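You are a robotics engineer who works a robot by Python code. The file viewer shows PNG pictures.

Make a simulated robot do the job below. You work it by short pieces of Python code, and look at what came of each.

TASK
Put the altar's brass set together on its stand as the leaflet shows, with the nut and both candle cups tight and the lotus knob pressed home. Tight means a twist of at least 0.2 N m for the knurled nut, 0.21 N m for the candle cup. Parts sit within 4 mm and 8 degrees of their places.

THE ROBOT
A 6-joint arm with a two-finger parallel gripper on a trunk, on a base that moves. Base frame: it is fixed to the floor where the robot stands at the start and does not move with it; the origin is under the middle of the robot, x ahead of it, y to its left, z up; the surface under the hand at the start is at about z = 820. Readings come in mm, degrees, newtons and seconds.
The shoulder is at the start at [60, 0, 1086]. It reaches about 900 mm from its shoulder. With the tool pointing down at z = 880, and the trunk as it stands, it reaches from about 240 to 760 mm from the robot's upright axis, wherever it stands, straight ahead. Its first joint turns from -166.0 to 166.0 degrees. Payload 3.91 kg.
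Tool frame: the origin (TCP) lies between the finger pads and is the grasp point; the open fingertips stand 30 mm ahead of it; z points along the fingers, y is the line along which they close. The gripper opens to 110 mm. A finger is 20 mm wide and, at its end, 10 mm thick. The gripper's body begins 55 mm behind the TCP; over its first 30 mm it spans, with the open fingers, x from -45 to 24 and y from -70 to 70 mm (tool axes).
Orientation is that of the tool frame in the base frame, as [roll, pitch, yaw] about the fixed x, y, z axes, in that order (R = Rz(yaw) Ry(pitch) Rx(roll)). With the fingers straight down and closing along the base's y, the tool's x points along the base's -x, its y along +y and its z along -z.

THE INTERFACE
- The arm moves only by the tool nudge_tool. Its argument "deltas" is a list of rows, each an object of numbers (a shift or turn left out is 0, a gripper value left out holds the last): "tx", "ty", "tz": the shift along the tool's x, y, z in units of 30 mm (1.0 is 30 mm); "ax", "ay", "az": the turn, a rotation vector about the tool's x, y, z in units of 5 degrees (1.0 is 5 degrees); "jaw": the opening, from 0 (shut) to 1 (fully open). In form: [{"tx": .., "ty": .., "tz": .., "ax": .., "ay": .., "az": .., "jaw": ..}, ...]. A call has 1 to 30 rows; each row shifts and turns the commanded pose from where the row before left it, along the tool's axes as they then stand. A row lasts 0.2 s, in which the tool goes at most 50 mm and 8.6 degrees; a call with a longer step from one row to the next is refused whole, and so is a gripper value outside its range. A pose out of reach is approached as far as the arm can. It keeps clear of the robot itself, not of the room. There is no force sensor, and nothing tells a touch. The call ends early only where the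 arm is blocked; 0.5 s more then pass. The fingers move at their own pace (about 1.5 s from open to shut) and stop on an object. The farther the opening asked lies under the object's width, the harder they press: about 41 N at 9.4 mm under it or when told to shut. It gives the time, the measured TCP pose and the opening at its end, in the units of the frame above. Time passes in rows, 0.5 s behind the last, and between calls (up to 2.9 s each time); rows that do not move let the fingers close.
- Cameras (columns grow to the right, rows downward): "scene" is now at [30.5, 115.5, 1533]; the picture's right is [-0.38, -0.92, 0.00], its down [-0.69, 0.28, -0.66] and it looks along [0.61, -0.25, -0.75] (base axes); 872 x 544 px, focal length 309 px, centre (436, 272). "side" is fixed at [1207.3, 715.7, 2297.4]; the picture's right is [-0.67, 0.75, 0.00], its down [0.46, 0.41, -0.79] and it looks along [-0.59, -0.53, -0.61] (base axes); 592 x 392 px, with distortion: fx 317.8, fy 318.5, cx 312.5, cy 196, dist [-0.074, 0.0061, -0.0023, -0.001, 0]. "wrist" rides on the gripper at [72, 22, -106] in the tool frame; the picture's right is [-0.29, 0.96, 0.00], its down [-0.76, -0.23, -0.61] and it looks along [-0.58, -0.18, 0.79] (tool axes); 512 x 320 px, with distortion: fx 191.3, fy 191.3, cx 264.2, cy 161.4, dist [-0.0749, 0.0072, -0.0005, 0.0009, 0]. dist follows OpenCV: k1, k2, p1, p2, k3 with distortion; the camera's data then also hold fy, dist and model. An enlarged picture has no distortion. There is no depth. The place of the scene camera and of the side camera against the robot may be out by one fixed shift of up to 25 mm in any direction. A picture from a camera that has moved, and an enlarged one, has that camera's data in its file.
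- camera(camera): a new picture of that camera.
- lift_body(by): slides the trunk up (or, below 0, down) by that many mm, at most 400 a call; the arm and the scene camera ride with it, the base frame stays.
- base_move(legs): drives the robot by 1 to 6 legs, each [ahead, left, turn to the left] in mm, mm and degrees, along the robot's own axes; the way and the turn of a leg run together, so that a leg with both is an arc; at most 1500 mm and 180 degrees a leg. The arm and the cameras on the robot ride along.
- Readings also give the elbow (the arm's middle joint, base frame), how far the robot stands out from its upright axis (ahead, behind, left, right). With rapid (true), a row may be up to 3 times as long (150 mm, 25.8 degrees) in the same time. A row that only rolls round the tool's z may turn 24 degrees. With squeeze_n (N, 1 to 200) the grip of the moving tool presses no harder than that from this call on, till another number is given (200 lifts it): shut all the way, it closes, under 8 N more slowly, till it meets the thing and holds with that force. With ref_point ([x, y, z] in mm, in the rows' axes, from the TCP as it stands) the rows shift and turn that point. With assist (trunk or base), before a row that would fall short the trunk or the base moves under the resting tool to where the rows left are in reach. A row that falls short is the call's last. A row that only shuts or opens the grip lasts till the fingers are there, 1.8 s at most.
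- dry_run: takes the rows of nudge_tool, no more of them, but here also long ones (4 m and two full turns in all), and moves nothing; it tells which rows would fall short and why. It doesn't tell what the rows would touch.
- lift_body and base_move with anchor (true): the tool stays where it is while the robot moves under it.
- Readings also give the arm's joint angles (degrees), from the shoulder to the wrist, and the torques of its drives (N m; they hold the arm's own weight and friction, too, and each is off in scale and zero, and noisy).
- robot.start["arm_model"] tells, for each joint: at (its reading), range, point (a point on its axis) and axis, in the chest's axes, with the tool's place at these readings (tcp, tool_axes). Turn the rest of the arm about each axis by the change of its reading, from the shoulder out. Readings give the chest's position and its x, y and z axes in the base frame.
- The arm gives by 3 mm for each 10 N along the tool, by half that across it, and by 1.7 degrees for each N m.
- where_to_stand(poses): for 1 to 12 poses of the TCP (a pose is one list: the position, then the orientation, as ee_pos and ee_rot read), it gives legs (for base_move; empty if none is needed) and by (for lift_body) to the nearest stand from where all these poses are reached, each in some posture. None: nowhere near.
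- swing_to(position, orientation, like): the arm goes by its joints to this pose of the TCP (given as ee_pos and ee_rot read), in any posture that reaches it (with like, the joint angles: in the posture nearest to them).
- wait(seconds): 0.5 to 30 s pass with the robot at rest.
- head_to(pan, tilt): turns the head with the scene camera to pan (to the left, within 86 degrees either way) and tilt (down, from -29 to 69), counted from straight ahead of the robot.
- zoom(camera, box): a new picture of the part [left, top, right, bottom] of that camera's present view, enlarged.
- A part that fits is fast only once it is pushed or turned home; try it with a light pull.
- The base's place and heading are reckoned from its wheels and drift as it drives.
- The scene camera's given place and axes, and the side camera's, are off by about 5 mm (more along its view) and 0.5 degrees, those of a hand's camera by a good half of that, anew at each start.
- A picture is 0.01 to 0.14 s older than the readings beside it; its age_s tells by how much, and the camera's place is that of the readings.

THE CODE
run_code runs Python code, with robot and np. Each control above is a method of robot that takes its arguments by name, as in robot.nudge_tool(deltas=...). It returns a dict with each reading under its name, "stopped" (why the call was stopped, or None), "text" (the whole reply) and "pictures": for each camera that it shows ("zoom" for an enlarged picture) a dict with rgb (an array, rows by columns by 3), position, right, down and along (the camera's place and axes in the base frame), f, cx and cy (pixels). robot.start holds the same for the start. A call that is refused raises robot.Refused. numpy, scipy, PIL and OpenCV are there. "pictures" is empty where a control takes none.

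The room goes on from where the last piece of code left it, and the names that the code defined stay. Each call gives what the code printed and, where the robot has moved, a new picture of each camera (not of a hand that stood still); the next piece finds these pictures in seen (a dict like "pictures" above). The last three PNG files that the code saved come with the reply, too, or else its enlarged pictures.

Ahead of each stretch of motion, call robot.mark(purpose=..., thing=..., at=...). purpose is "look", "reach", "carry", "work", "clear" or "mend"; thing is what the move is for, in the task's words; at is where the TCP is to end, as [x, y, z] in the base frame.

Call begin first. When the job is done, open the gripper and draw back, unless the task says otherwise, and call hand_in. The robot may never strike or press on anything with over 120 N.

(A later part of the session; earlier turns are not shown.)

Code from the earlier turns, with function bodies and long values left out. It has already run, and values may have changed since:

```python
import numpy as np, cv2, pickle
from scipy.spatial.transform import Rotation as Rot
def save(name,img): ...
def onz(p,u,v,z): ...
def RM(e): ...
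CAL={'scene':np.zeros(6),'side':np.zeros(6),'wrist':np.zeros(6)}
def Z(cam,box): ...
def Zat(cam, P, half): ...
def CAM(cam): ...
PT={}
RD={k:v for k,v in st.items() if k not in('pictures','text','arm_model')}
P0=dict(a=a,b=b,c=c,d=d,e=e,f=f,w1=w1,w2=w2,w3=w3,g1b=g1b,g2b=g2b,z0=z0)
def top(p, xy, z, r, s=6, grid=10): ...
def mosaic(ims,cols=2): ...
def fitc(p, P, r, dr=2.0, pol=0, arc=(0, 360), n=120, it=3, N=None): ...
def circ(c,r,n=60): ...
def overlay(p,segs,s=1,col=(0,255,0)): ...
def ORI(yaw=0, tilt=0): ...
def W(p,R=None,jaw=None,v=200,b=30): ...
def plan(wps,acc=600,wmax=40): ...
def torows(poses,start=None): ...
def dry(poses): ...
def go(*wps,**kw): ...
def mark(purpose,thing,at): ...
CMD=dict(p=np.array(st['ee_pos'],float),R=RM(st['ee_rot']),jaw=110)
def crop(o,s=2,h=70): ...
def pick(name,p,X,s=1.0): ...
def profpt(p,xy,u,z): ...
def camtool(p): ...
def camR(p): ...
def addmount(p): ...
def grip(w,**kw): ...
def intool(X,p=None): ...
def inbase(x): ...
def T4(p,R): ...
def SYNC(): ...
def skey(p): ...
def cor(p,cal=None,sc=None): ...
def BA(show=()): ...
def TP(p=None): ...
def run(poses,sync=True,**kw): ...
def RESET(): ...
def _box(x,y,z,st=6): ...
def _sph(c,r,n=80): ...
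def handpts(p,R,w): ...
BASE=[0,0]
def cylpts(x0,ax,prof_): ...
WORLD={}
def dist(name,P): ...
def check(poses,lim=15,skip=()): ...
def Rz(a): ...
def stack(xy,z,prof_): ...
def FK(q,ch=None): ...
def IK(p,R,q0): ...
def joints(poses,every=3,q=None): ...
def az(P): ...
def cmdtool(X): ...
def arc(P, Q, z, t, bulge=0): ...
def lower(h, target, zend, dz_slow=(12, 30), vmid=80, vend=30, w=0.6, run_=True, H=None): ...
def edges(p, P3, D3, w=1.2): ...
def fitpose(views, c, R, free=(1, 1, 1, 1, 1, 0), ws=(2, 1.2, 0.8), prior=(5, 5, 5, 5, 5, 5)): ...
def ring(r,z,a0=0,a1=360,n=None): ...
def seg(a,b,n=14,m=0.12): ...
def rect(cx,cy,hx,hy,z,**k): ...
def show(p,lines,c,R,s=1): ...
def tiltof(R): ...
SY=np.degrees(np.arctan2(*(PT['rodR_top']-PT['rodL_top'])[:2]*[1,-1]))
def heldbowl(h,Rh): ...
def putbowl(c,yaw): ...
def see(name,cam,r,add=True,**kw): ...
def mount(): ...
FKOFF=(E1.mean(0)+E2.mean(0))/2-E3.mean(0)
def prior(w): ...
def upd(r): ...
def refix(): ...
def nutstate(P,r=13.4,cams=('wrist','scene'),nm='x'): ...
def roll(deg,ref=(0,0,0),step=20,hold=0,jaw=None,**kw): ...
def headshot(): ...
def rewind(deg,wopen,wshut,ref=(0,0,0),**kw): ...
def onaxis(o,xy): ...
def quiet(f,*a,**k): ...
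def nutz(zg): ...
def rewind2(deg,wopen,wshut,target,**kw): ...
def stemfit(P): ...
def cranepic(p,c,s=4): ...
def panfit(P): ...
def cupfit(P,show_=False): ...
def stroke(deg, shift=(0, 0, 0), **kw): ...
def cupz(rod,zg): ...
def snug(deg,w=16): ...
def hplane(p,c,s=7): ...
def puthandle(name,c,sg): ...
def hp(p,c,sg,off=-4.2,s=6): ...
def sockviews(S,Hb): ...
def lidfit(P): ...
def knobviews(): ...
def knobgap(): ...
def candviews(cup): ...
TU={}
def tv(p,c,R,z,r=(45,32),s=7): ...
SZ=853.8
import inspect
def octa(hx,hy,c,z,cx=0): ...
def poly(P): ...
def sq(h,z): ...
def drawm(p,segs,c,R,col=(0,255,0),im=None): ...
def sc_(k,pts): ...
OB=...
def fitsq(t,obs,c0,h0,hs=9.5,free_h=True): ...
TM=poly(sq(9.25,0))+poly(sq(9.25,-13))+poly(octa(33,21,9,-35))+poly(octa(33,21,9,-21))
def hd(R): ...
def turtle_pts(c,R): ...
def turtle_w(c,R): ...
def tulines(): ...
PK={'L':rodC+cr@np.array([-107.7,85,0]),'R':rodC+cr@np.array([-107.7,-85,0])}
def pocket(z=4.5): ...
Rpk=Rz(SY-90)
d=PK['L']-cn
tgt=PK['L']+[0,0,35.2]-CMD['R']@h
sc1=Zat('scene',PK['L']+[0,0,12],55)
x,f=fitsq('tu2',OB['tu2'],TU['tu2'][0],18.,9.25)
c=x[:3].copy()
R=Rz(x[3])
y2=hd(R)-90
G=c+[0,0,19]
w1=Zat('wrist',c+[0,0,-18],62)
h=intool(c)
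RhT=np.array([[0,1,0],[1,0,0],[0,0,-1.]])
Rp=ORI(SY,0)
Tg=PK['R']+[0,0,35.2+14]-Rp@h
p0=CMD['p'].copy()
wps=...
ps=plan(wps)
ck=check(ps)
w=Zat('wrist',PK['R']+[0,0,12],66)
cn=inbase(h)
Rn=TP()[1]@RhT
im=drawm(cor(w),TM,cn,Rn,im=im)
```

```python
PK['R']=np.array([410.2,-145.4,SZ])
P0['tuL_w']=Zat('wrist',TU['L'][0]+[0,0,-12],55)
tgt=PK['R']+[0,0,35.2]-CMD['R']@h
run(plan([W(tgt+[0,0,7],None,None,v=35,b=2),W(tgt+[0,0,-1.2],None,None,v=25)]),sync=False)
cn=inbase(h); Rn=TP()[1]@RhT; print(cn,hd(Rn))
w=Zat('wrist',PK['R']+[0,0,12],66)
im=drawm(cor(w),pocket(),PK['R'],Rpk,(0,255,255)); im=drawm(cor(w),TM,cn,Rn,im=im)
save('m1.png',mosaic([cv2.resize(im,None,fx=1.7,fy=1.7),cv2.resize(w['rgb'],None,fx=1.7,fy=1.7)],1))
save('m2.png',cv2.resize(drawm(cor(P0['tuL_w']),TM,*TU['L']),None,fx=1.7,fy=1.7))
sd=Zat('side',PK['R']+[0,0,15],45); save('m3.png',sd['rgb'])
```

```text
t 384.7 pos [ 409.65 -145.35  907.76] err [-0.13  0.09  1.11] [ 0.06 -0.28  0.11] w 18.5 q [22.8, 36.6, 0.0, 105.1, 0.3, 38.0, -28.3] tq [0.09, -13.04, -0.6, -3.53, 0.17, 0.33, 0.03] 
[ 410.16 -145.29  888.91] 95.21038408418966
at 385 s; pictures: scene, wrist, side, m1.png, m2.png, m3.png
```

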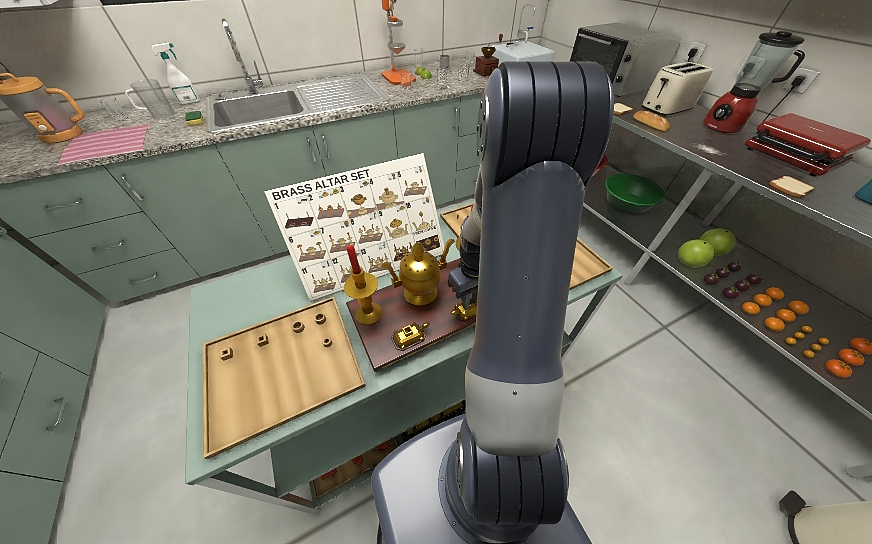

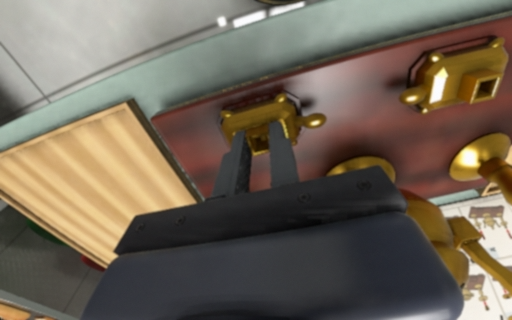

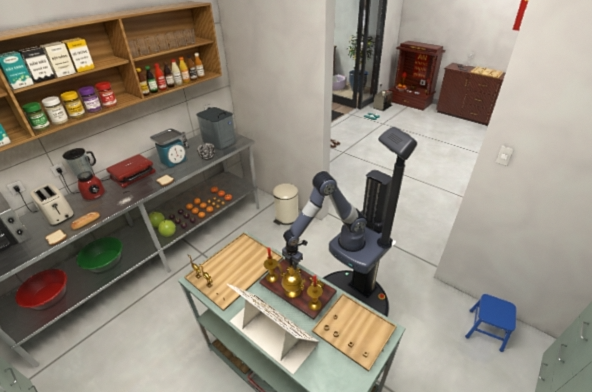

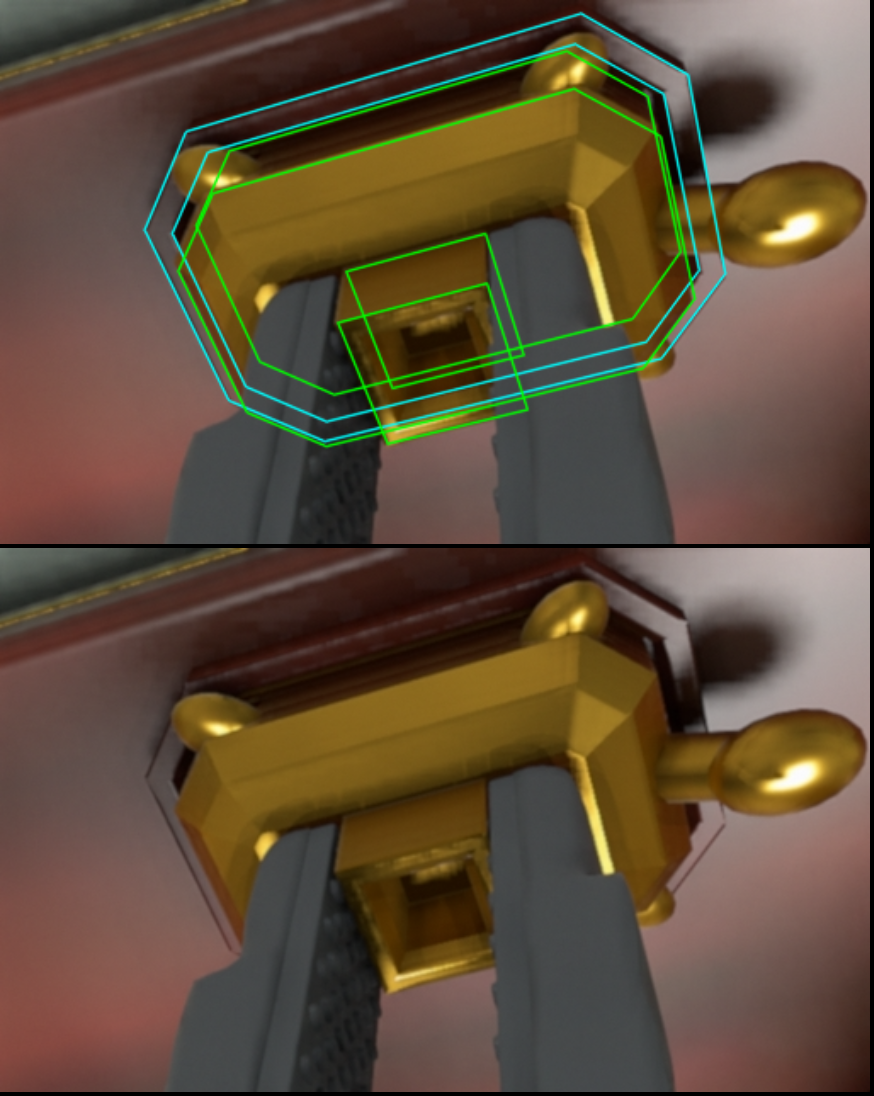

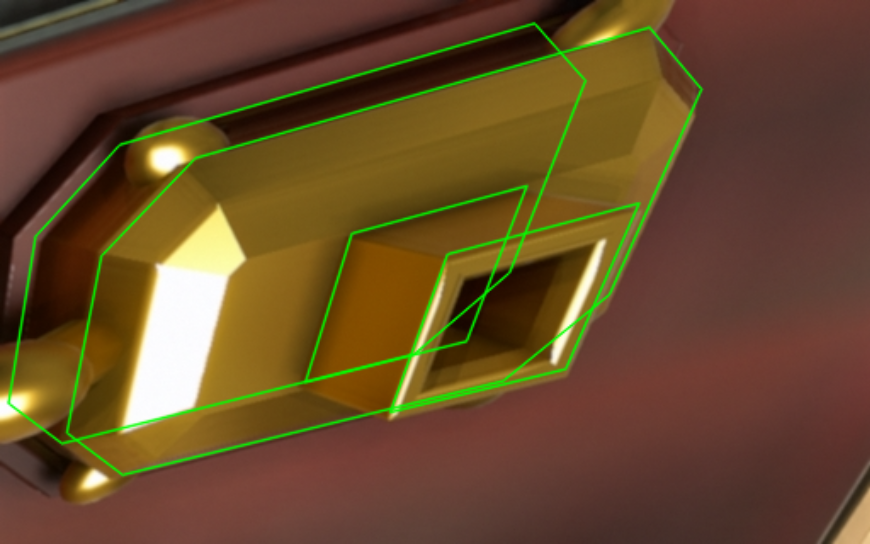

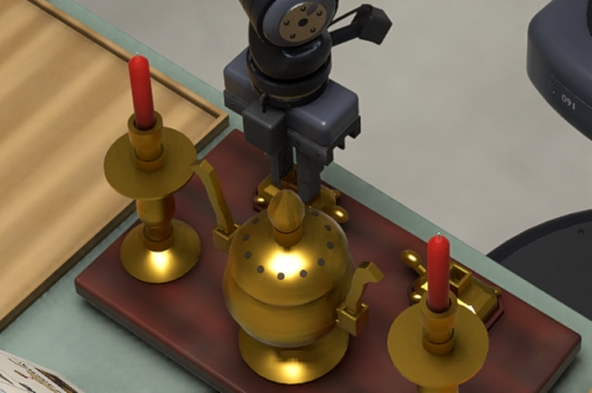

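```python
TU['R']=(cn.copy(),Rn.copy()); WORLD['tuR']=turtle_w(*TU['R'])
print(RD['stands out'],RD['robot x, y, heading'],RD['chest position'],RD['trunk travel left (down, up)'],RD['head pan, tilt'])
import dis
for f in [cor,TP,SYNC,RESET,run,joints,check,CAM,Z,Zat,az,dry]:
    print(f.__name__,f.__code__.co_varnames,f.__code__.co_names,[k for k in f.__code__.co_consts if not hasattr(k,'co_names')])
print(BASE,CAL,FKOFF)
a=Z('scene',[330,250,680,520]); save('m1.png',a['rgb']); P0['tb_s']=a
b=Z('side',[160,200,420,392]); save('m2.png',b['rgb']); P0['tb_d']=b
```

```text
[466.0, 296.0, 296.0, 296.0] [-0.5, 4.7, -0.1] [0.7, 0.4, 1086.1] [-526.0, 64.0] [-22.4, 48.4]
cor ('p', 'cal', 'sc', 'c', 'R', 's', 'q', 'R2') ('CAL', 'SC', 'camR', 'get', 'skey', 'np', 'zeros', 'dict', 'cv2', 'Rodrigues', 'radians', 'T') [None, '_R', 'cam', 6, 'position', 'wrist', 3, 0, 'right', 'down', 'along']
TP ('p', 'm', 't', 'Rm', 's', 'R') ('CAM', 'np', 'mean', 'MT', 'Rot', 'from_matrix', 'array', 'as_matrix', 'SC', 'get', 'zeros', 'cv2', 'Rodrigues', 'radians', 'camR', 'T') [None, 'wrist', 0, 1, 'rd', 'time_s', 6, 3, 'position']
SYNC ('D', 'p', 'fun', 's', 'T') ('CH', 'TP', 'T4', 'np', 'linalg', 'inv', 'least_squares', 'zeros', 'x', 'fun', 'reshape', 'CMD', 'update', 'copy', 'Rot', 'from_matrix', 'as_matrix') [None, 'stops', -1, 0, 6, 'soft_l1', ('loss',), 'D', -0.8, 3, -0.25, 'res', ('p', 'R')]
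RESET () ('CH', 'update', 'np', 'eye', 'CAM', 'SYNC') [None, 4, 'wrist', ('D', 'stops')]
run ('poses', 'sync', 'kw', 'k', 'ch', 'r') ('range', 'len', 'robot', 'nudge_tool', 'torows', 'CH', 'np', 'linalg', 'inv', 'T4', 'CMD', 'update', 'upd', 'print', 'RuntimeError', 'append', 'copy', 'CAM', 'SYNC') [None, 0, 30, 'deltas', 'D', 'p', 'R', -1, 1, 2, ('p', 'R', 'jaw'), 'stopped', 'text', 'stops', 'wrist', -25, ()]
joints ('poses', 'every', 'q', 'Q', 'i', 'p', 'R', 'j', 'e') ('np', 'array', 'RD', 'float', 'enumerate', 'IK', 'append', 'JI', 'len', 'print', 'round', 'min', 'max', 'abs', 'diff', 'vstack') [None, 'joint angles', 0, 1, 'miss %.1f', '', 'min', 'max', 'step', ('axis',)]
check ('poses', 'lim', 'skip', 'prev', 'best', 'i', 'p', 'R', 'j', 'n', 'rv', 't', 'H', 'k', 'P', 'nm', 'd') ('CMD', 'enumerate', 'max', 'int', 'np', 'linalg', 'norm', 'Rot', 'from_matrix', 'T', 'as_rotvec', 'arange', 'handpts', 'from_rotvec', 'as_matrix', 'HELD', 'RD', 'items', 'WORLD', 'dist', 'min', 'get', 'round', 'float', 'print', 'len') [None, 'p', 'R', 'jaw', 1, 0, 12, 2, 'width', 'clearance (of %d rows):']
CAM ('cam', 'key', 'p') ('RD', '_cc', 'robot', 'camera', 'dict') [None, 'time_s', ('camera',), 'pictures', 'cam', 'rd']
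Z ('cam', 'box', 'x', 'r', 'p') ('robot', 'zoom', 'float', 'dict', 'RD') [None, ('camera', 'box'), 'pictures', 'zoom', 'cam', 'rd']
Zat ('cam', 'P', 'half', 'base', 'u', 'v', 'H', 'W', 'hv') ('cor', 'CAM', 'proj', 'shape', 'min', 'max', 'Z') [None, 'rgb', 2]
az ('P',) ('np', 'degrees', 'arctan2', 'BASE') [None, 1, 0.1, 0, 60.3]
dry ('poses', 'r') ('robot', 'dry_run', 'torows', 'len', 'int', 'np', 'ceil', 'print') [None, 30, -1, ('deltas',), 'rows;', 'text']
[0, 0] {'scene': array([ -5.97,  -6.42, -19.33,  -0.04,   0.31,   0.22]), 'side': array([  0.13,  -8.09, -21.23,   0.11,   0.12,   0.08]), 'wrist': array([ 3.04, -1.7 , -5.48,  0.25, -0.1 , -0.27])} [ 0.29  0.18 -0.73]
at 385 s; pictures: m1.png, m2.png
```

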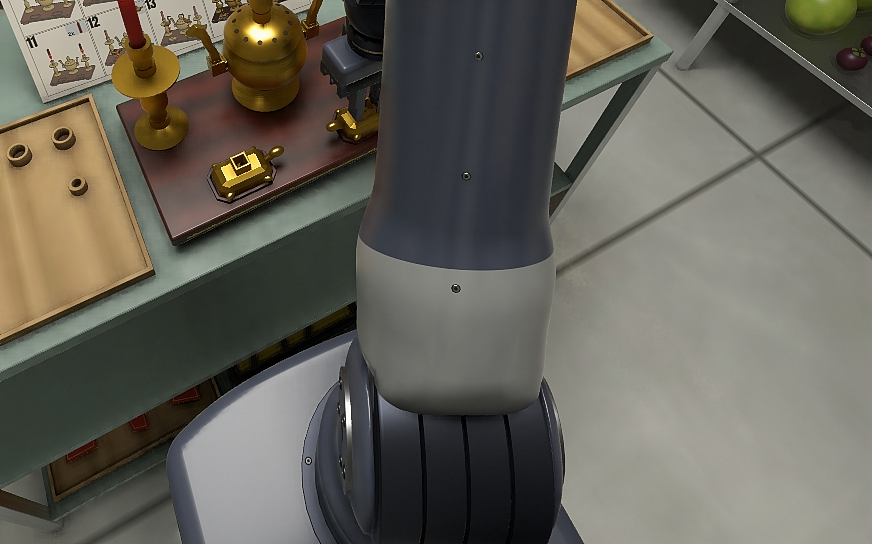

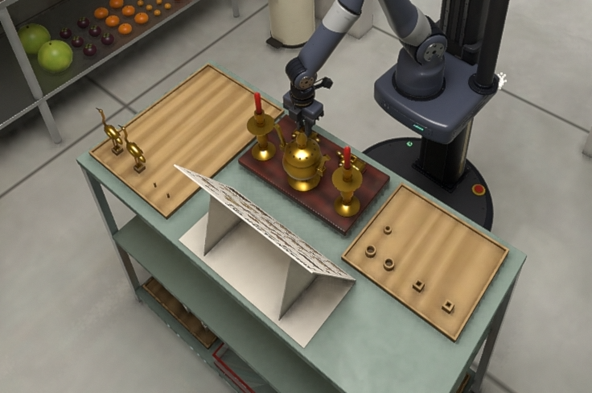

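```python
pS=cor(CAM('scene'))
a=cor(P0['tb_s']); b=cor(P0['tb_d'])
print('scene corners',onz(pS,186,484,820),onz(a,673,50,820))
print('edge',onz(a,0,381,820),onz(a,356,189,820),onz(a,563,107,820))
print('side corners',onz(b,526,255,820),onz(b,77,160,820))
c1=Z('scene',[170,380,400,540]); save('m1.png',c1['rgb']); P0['tb_s2']=c1
c2=Z('scene',[520,240,660,400]); save('m2.png',c2['rgb']); P0['tb_s3']=c2
print(robot.start['arm_model'])
```

```text
scene corners [284.45 503.92 820.  ] [ 367.   -637.67  820.  ]
edge [289.58 320.61 820.  ] [ 343.45 -104.51  820.  ] [ 345.76 -420.7   820.  ]
side corners [289.65 505.11 820.  ] [ 883.1  -595.07  820.  ]
{'at': [44.9, 17.49, 0.0, 82.49, 0.0, 80.03, -44.9], 'range': [[-164.0, 164.0], [-84.0, 118.0], [0.0, 0.0], [2.0, 152.0], [-164.0, 164.0], [-115.0, 115.0], [-172.0, 172.0]], 'point': [[59.7, 0.1, -165.5], [59.7, 0.1, 0.2], [82.9, -23.0, 104.3], [116.8, -56.9, 356.4], [188.2, -127.9, 308.2], [347.6, -286.8, 268.7], [347.6, -286.8, 198.7]], 'axis': [[0.0003, -0.0001, -1.0], [0.7059, 0.7083, 0.0001], [0.0, 0.0, 0.0], [0.7059, 0.7083, 0.0001], [0.6977, -0.6952, -0.173], [0.7059, 0.7083, 0.0001], [0.0002, -0.0001, -1.0]], 'slides': [False, False, False, False, False, False, False], 'tcp': [347.6, -286.8, 63.7], 'tool_axes': [[-1.0, 0.0, -0.0002], [0.0, 1.0, -0.0001], [0.0002, -0.0001, -1.0]]}
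at 385 s; pictures: m1.png, m2.png
```

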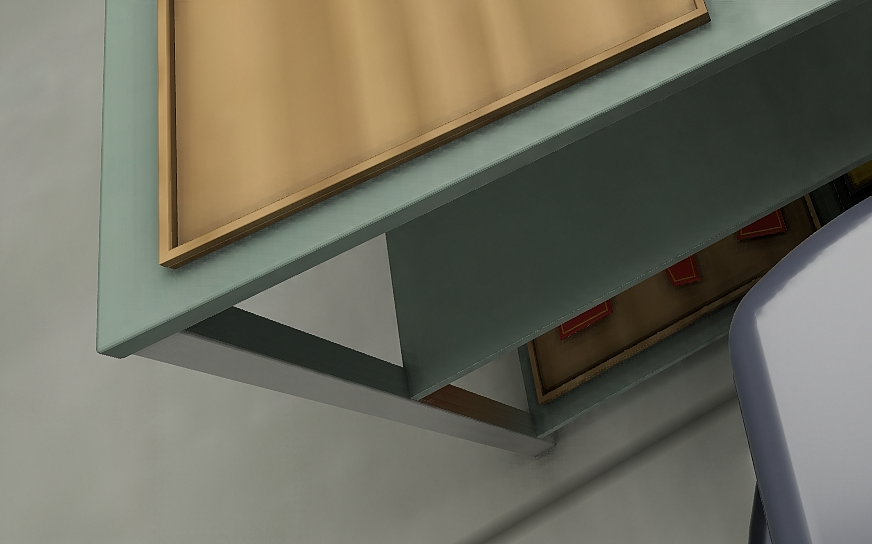

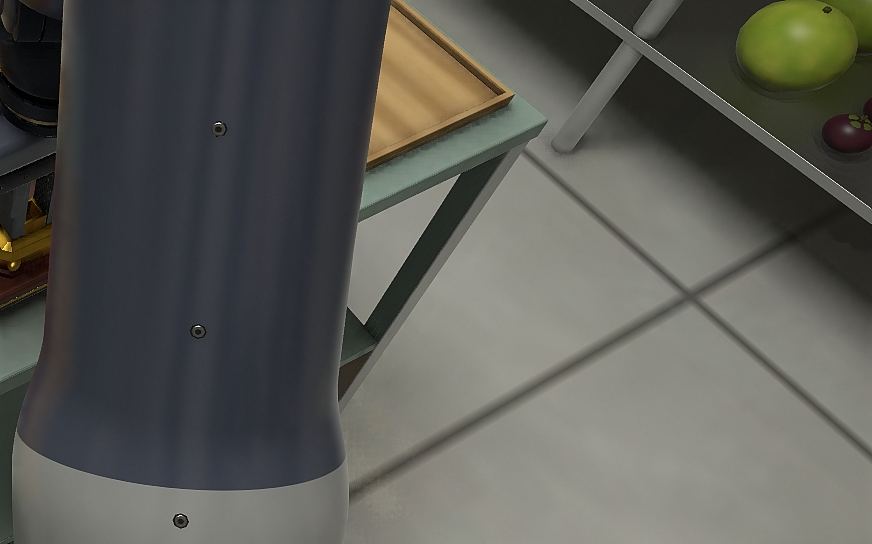

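```python
c1=cor(P0['tb_s2'])
print('left leg foot',onz(c1,545,458,0), 'leg top front', [np.round(onz(c1,537,437,z),0) for z in (100,130,160)])
P0['cr_si2']=Zat('side',np.array([787,-475,915.]),24)
P0['cr_si3']=Zat('side',np.array([787,-475,915.]),40)
save('m1.png',cv2.resize(P0['cr_si2']['rgb'],None,fx=1.6,fy=1.6,interpolation=cv2.INTER_CUBIC))
save('m2.png',mosaic([P0['cr_sc']['rgb'],P0['cr_sc2']['rgb']],1))
save('m3.png',cv2.resize(P0['cr_w']['rgb'],None,fx=1.7,fy=1.7))
print({k:np.round(PT[k],1) for k in PT if k.startswith(('cr','beak'))})
```

```text
left leg foot [284.98 494.4    0.  ] leg top front [array([289., 474., 100.]), array([284., 466., 130.]), array([278., 459., 160.])]
{'beak1': array([ 787.2, -471.3,  985.1]), 'beak2': array([ 794.1, -570.4,  985.1]), 'crb1': array([ 784.4, -425.2,  913.6]), 'crb2': array([ 790.5, -524.4,  913.9])}
at 385 s; pictures: m1.png, m2.png, m3.png
```

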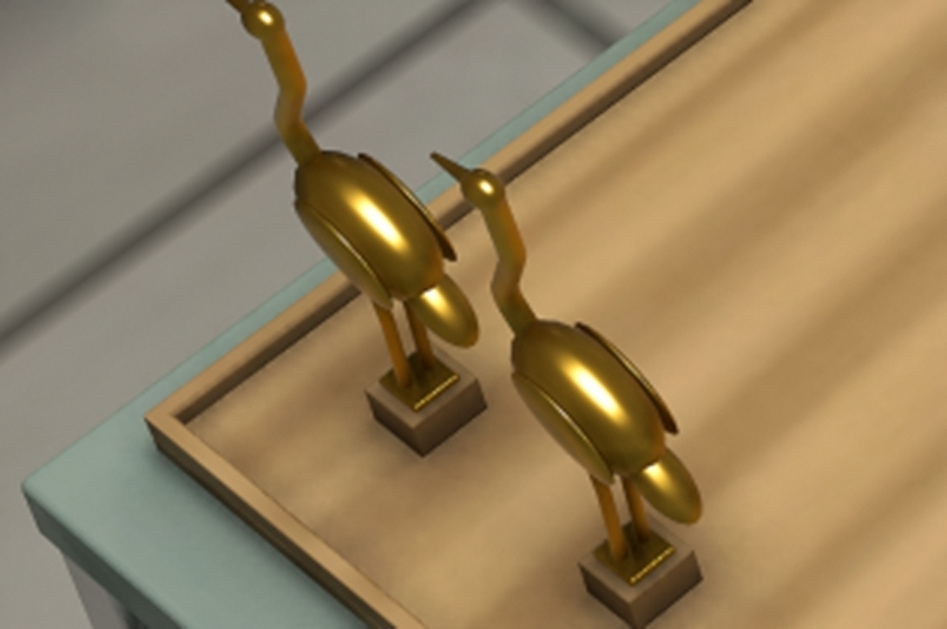

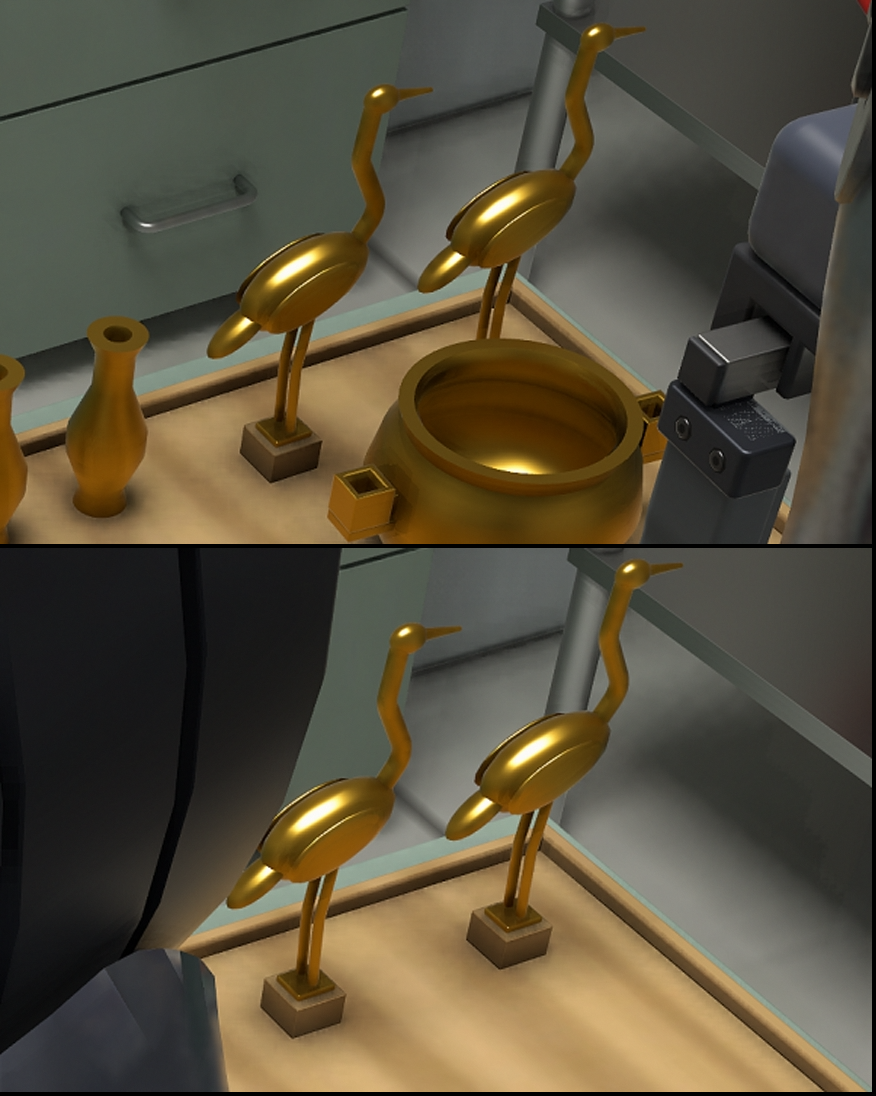

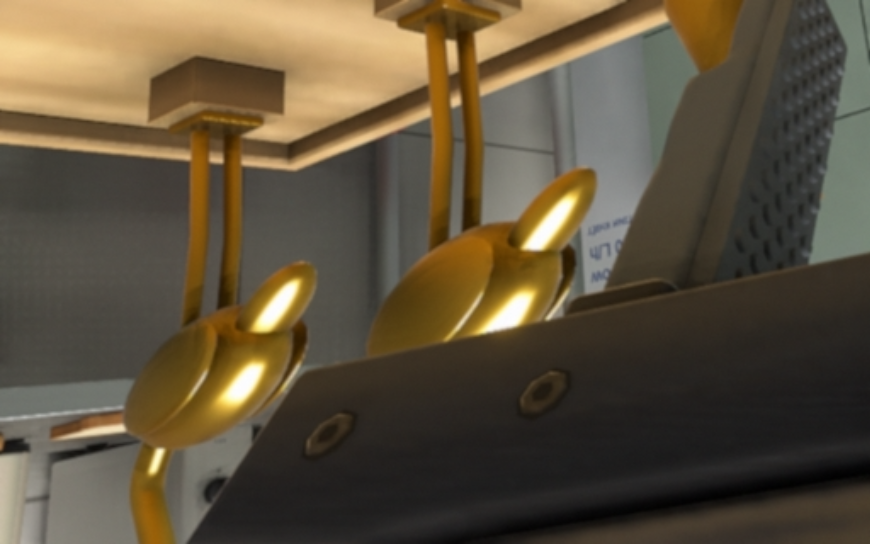

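```python
a=cor(P0['tb_s2']); b=cor(P0['tb_s3']); d=cor(P0['tb_d'])
ims=[top(P0['tb_s2'],(300,420),820,110,s=3,grid=20),top(P0['tb_s3'],(370,-560),820,110,s=3,grid=20),top(P0['tb_s'],(320,130),820,110,s=3,grid=20),top(P0['tb_d'],(300,420),820,110,s=3,grid=20)]
save('m1.png',mosaic(ims,2))
print('top edge pts',onz(a,98,352,820),onz(a,850,0,820),onz(b,547,119,820),onz(b,360,208,820))
for z in (100,130,160,200): print(z,'bottom shelf edge',onz(a,540,436,z),onz(a,728,334,z))
for z in (420,460,500): print(z,'mid shelf edge',onz(a,412,396,z),onz(a,870,156,z),onz(b,376,343,z))
print('bin',onz(pS,793,503,30),onz(pS,812,530,0),'shelf leg',onz(b,562,150,0))
```

```text
top edge pts [285.59 504.65 820.  ] [312.76  59.8  820.  ] [ 366.43 -637.26  820.  ] [ 351.51 -424.03  820.  ]
100 bottom shelf edge [288.82 471.08 100.  ] [300.56 261.89 100.  ]
130 bottom shelf edge [283.22 463.4  130.  ] [294.71 258.65 130.  ]
160 bottom shelf edge [277.62 455.73 160.  ] [288.86 255.41 160.  ]
200 bottom shelf edge [270.16 445.49 200.  ] [281.07 251.1  200.  ]
420 mid shelf edge [298.43 484.87 420.  ] [325.98  63.94 420.  ] [ 375.38 -623.58  420.  ]
460 mid shelf edge [288.44 471.14 460.  ] [314.97  65.6  460.  ] [ 362.56 -596.78  460.  ]
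500 mid shelf edge [278.44 457.41 500.  ] [303.97  67.26 500.  ] [ 349.75 -569.97  500.  ]
bin [ -394.55 -1213.06    30.  ] [ -481.91 -1216.47     0.  ] shelf leg [  700.52 -1487.74     0.  ]
at 385 s; pictures: m1.png
```

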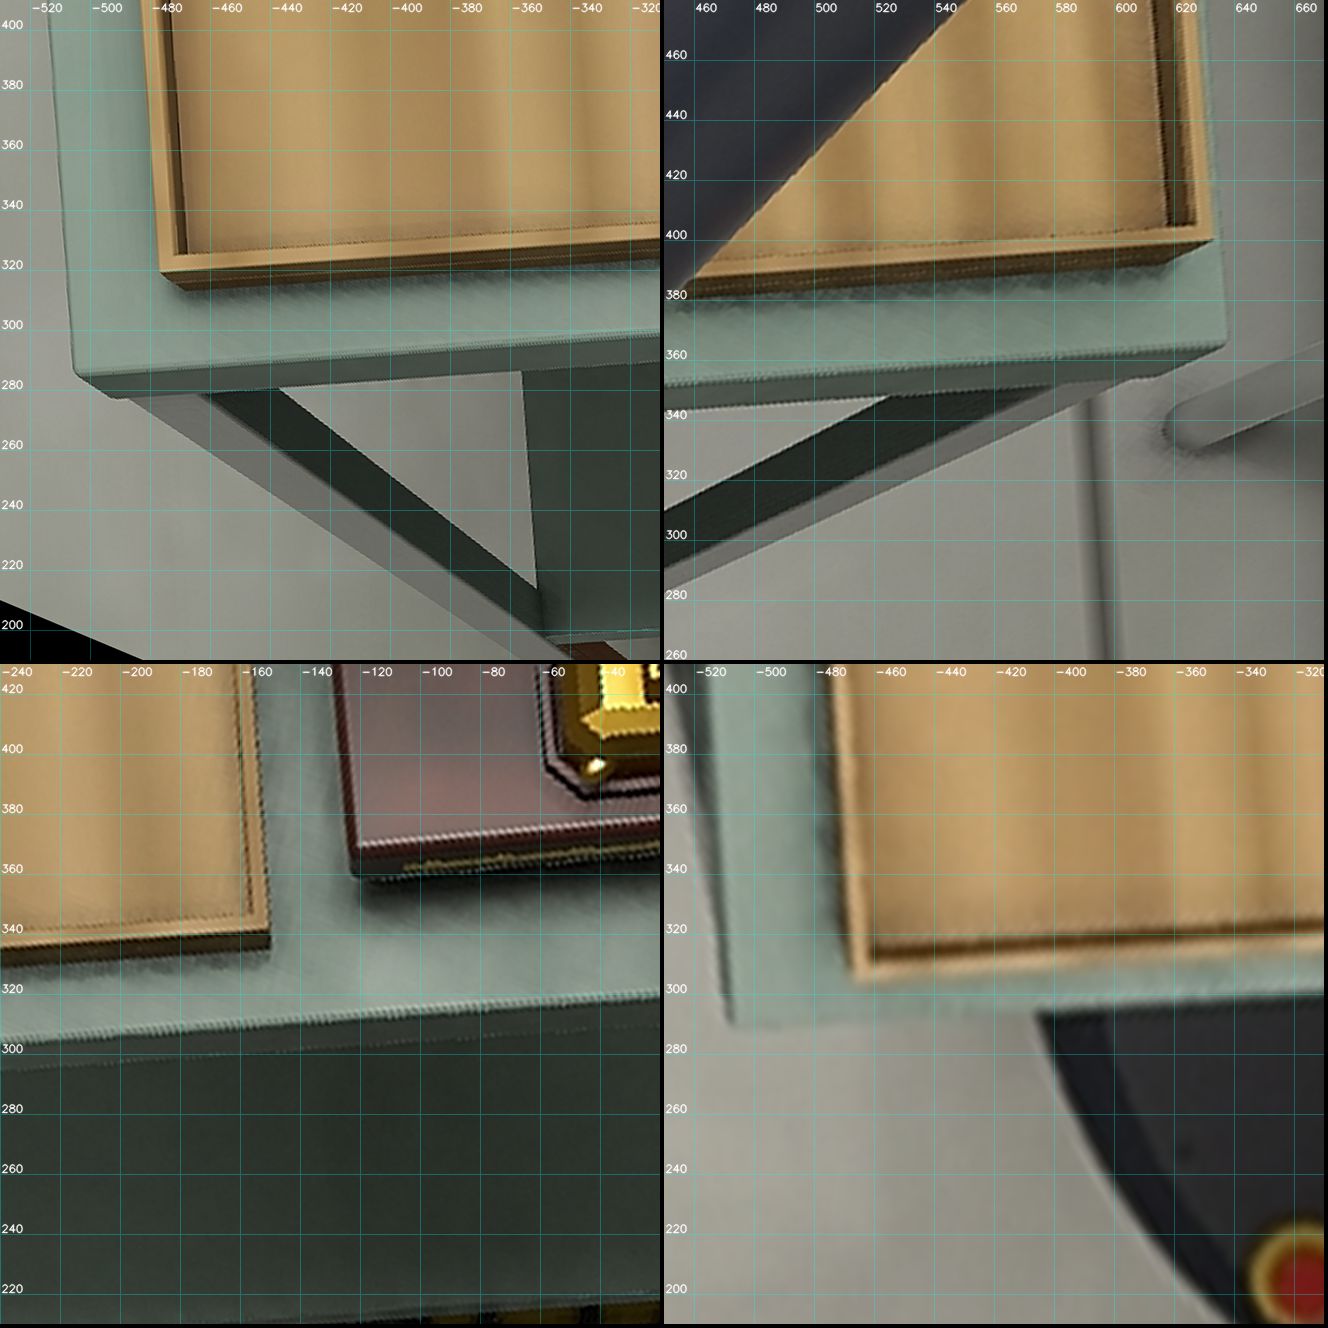

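```python
p0=CMD['p'].copy(); HELD=None
mark('clear','turtle',p0+[0,0,60])
grip(36)
ps=plan([W(p0+[0,0,25],None,38,v=110,b=8),W(p0+[-4,-4,62],None,50,v=140)]); check(ps); run(ps)
P0['tuR_w']=Zat('wrist',TU['R'][0]+[0,0,-12],45)
save('m1.png',cv2.resize(drawm(cor(P0['tuR_w']),TM,*TU['R']),None,fx=1.7,fy=1.7))
def rpy(R): return Rot.from_matrix(R).as_euler('xyz',degrees=True)
def gpose(cb_,yaw,th=32,ahead=13):
    R_=ORI(yaw,th); return cb_-R_[:,2]*ahead,R_
Ps=[gpose(PT['crb1'][:3],-85.5),gpose(PT['crb2'][:3],-85.5),gpose(TU['L'][0]+[0,0,71],-85),gpose(TU['R'][0]+[0,0,71],95)]
print([np.round(p,1) for p,_ in Ps], Ps[0][1])
print(robot.where_to_stand(poses=[[*map(float,p),*map(float,rpy(R_))] for p,R_ in Ps])['text'])
sw=[(CMD['p']+np.array([34,-400,0])*t,CMD['R'],50) for t in np.linspace(0.05,1,20)]; check(sw,lim=40)
```

```text
t 385.5 pos [ 409.64 -144.63  906.37] err [-0.15  0.81 -0.28] [ 0.04 -0.2   0.1 ] w 35.5 q [22.7, 36.8, 0.0, 105.2, 0.4, 37.8, -28.3] tq [-0.12, -13.9, -0.47, -4.43, -0.11, 0.22, 0.05] 
clearance (of 4 rows): {('finger', 'tuR'): (5.8, 0)}
t 386.7 pos [ 405.65 -148.38  968.4 ] err [-0.14  1.06 -0.25] [ 0.09 -0.18  0.12] w 50.0 q [23.4, 28.3, 0.0, 103.8, 0.2, 47.7, -28.8] tq [-0.49, -11.96, -0.47, -5.68, -0.14, 0.19, 0.09] 
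[array([ 783.9, -418.4,  924.6]), array([ 790. , -517.5,  924.9]), array([394.4,  31. , 970.9]), array([ 410.8, -152.2,  970.9])] [[-0.07  1.    0.04]
 [ 0.85  0.08 -0.53]
 [-0.53  0.   -0.85]]
legs: None
by: None
clearance (of 20 rows): {}
at 387 s; pictures: scene, wrist, side, m1.png
```

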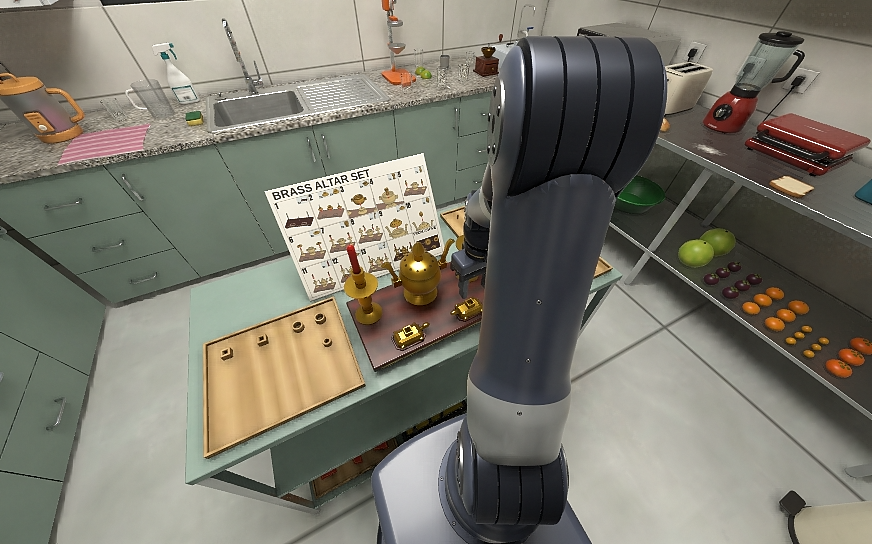

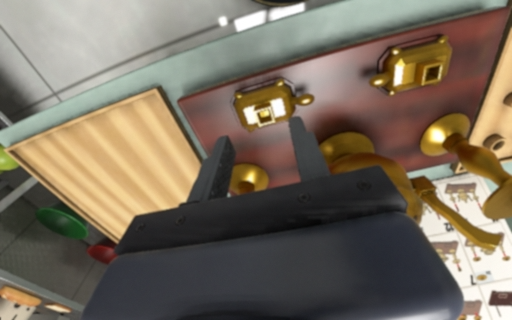

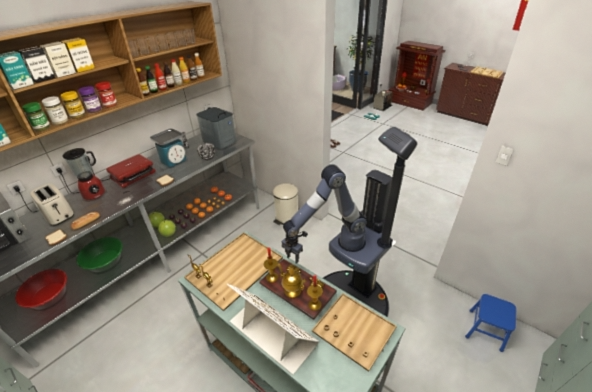

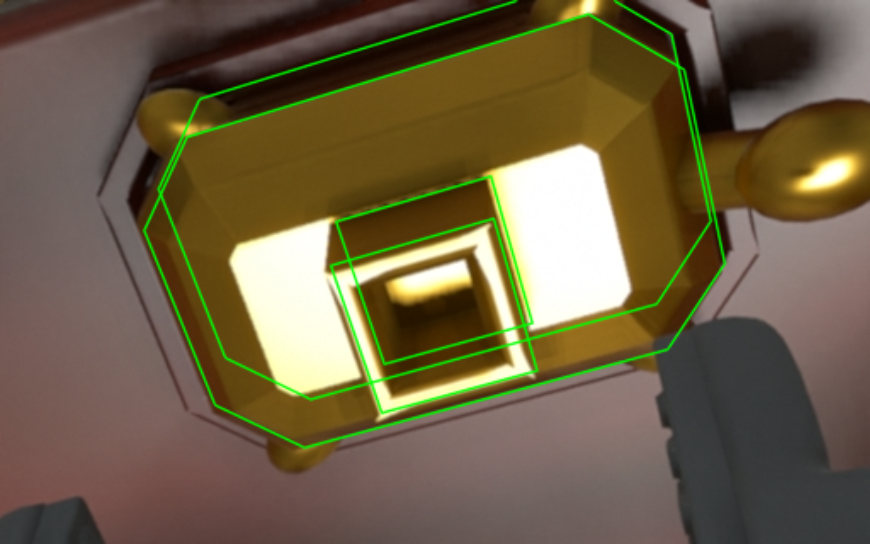

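```python
def drytest(B_,P_,R_,via=None):
    sh=np.array([B_[0],B_[1],0.])
    ps_=plan([W(P_-sh-R_[:,2]*50,R_,50,v=240,b=5),W(P_-sh,R_,50,v=100,b=0),W(P_-sh+[0,0,30],R_,50,v=100)])
    r=robot.dry_run(deltas=torows(ps_)) if len(ps_)<=30 else None
    return r['text'] if r else 'too long'
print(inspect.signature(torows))
for B_ in [(34,-400),(26,-400),(20,-400)]:
    for i in (0,1):
        try: print(B_,i,drytest(B_,*Ps[i]))
        except Exception as e: print(B_,i,'ERR',e)
for i in range(4):
    print(i,robot.where_to_stand(poses=[[*map(float,p),*map(float,rpy(R_))] for p,R_ in Ps[i:i+1]])['text'].replace('\n',' '))
print(robot.where_to_stand(poses=[[*map(float,p),*map(float,rpy(R_))] for p,R_ in [Ps[0],Ps[2]]])['text'])
```

```text
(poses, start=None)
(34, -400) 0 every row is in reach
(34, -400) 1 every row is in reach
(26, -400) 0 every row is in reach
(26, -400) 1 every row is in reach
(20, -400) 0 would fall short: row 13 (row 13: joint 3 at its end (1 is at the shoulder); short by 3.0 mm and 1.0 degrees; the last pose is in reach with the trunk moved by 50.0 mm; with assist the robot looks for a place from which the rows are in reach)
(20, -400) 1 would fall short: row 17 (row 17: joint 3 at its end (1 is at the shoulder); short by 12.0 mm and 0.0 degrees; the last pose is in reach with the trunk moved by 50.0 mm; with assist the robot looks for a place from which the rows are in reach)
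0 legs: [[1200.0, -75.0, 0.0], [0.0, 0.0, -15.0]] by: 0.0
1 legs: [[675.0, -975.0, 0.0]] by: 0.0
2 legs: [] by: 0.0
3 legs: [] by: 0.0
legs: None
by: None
at 387 s; pictures: scene, wrist, side
```

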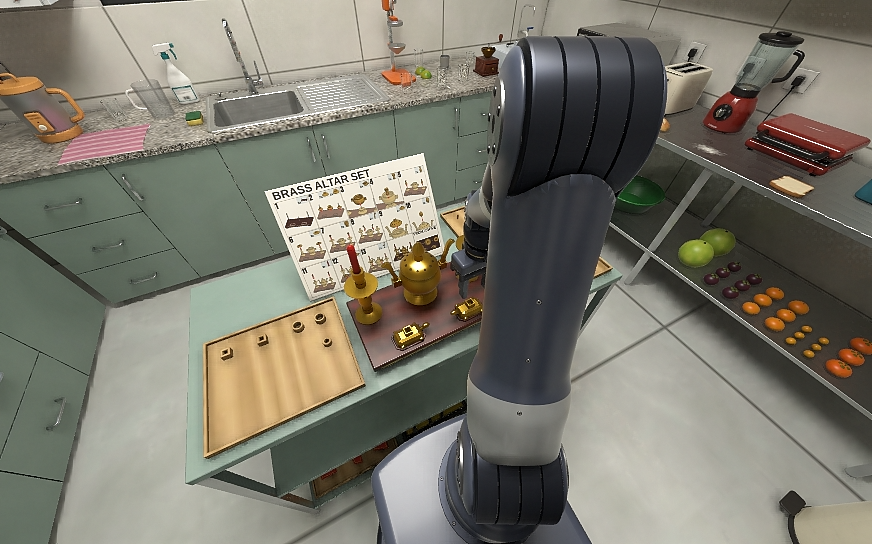

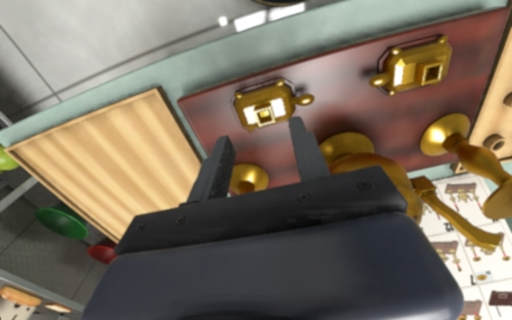

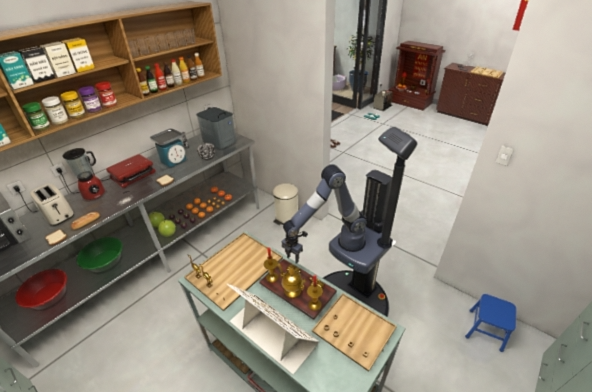

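```python
OLD=dict(CMDp=CMD['p'].copy(),TP=TP(),RD=dict(RD),scene=CAM('scene'))
P0['tuLR_s']=Zat('scene',np.array([403,-61,880.]),62)
P0['base_d0']=Z('side',[310,235,410,325])
mark('reach','crane',CMD['p']+[33,-400,0])
r=robot.base_move(legs=[[33,-400,0]])
print(r['text'])
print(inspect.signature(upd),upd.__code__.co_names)
```

```text
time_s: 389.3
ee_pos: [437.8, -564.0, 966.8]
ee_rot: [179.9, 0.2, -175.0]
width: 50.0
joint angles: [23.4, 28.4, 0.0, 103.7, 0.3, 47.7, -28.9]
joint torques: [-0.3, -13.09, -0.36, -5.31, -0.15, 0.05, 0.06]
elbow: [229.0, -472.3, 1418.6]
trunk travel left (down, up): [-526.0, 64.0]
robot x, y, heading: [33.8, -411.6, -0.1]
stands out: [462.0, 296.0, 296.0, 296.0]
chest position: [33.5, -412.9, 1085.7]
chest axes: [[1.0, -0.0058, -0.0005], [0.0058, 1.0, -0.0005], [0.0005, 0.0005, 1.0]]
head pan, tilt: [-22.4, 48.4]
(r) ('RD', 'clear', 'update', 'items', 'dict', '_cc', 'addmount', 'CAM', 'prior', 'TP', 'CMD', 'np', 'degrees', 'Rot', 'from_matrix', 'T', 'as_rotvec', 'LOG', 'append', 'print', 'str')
at 389 s; pictures: scene, wrist, side, 987_zoom.png, 988_zoom.png
```

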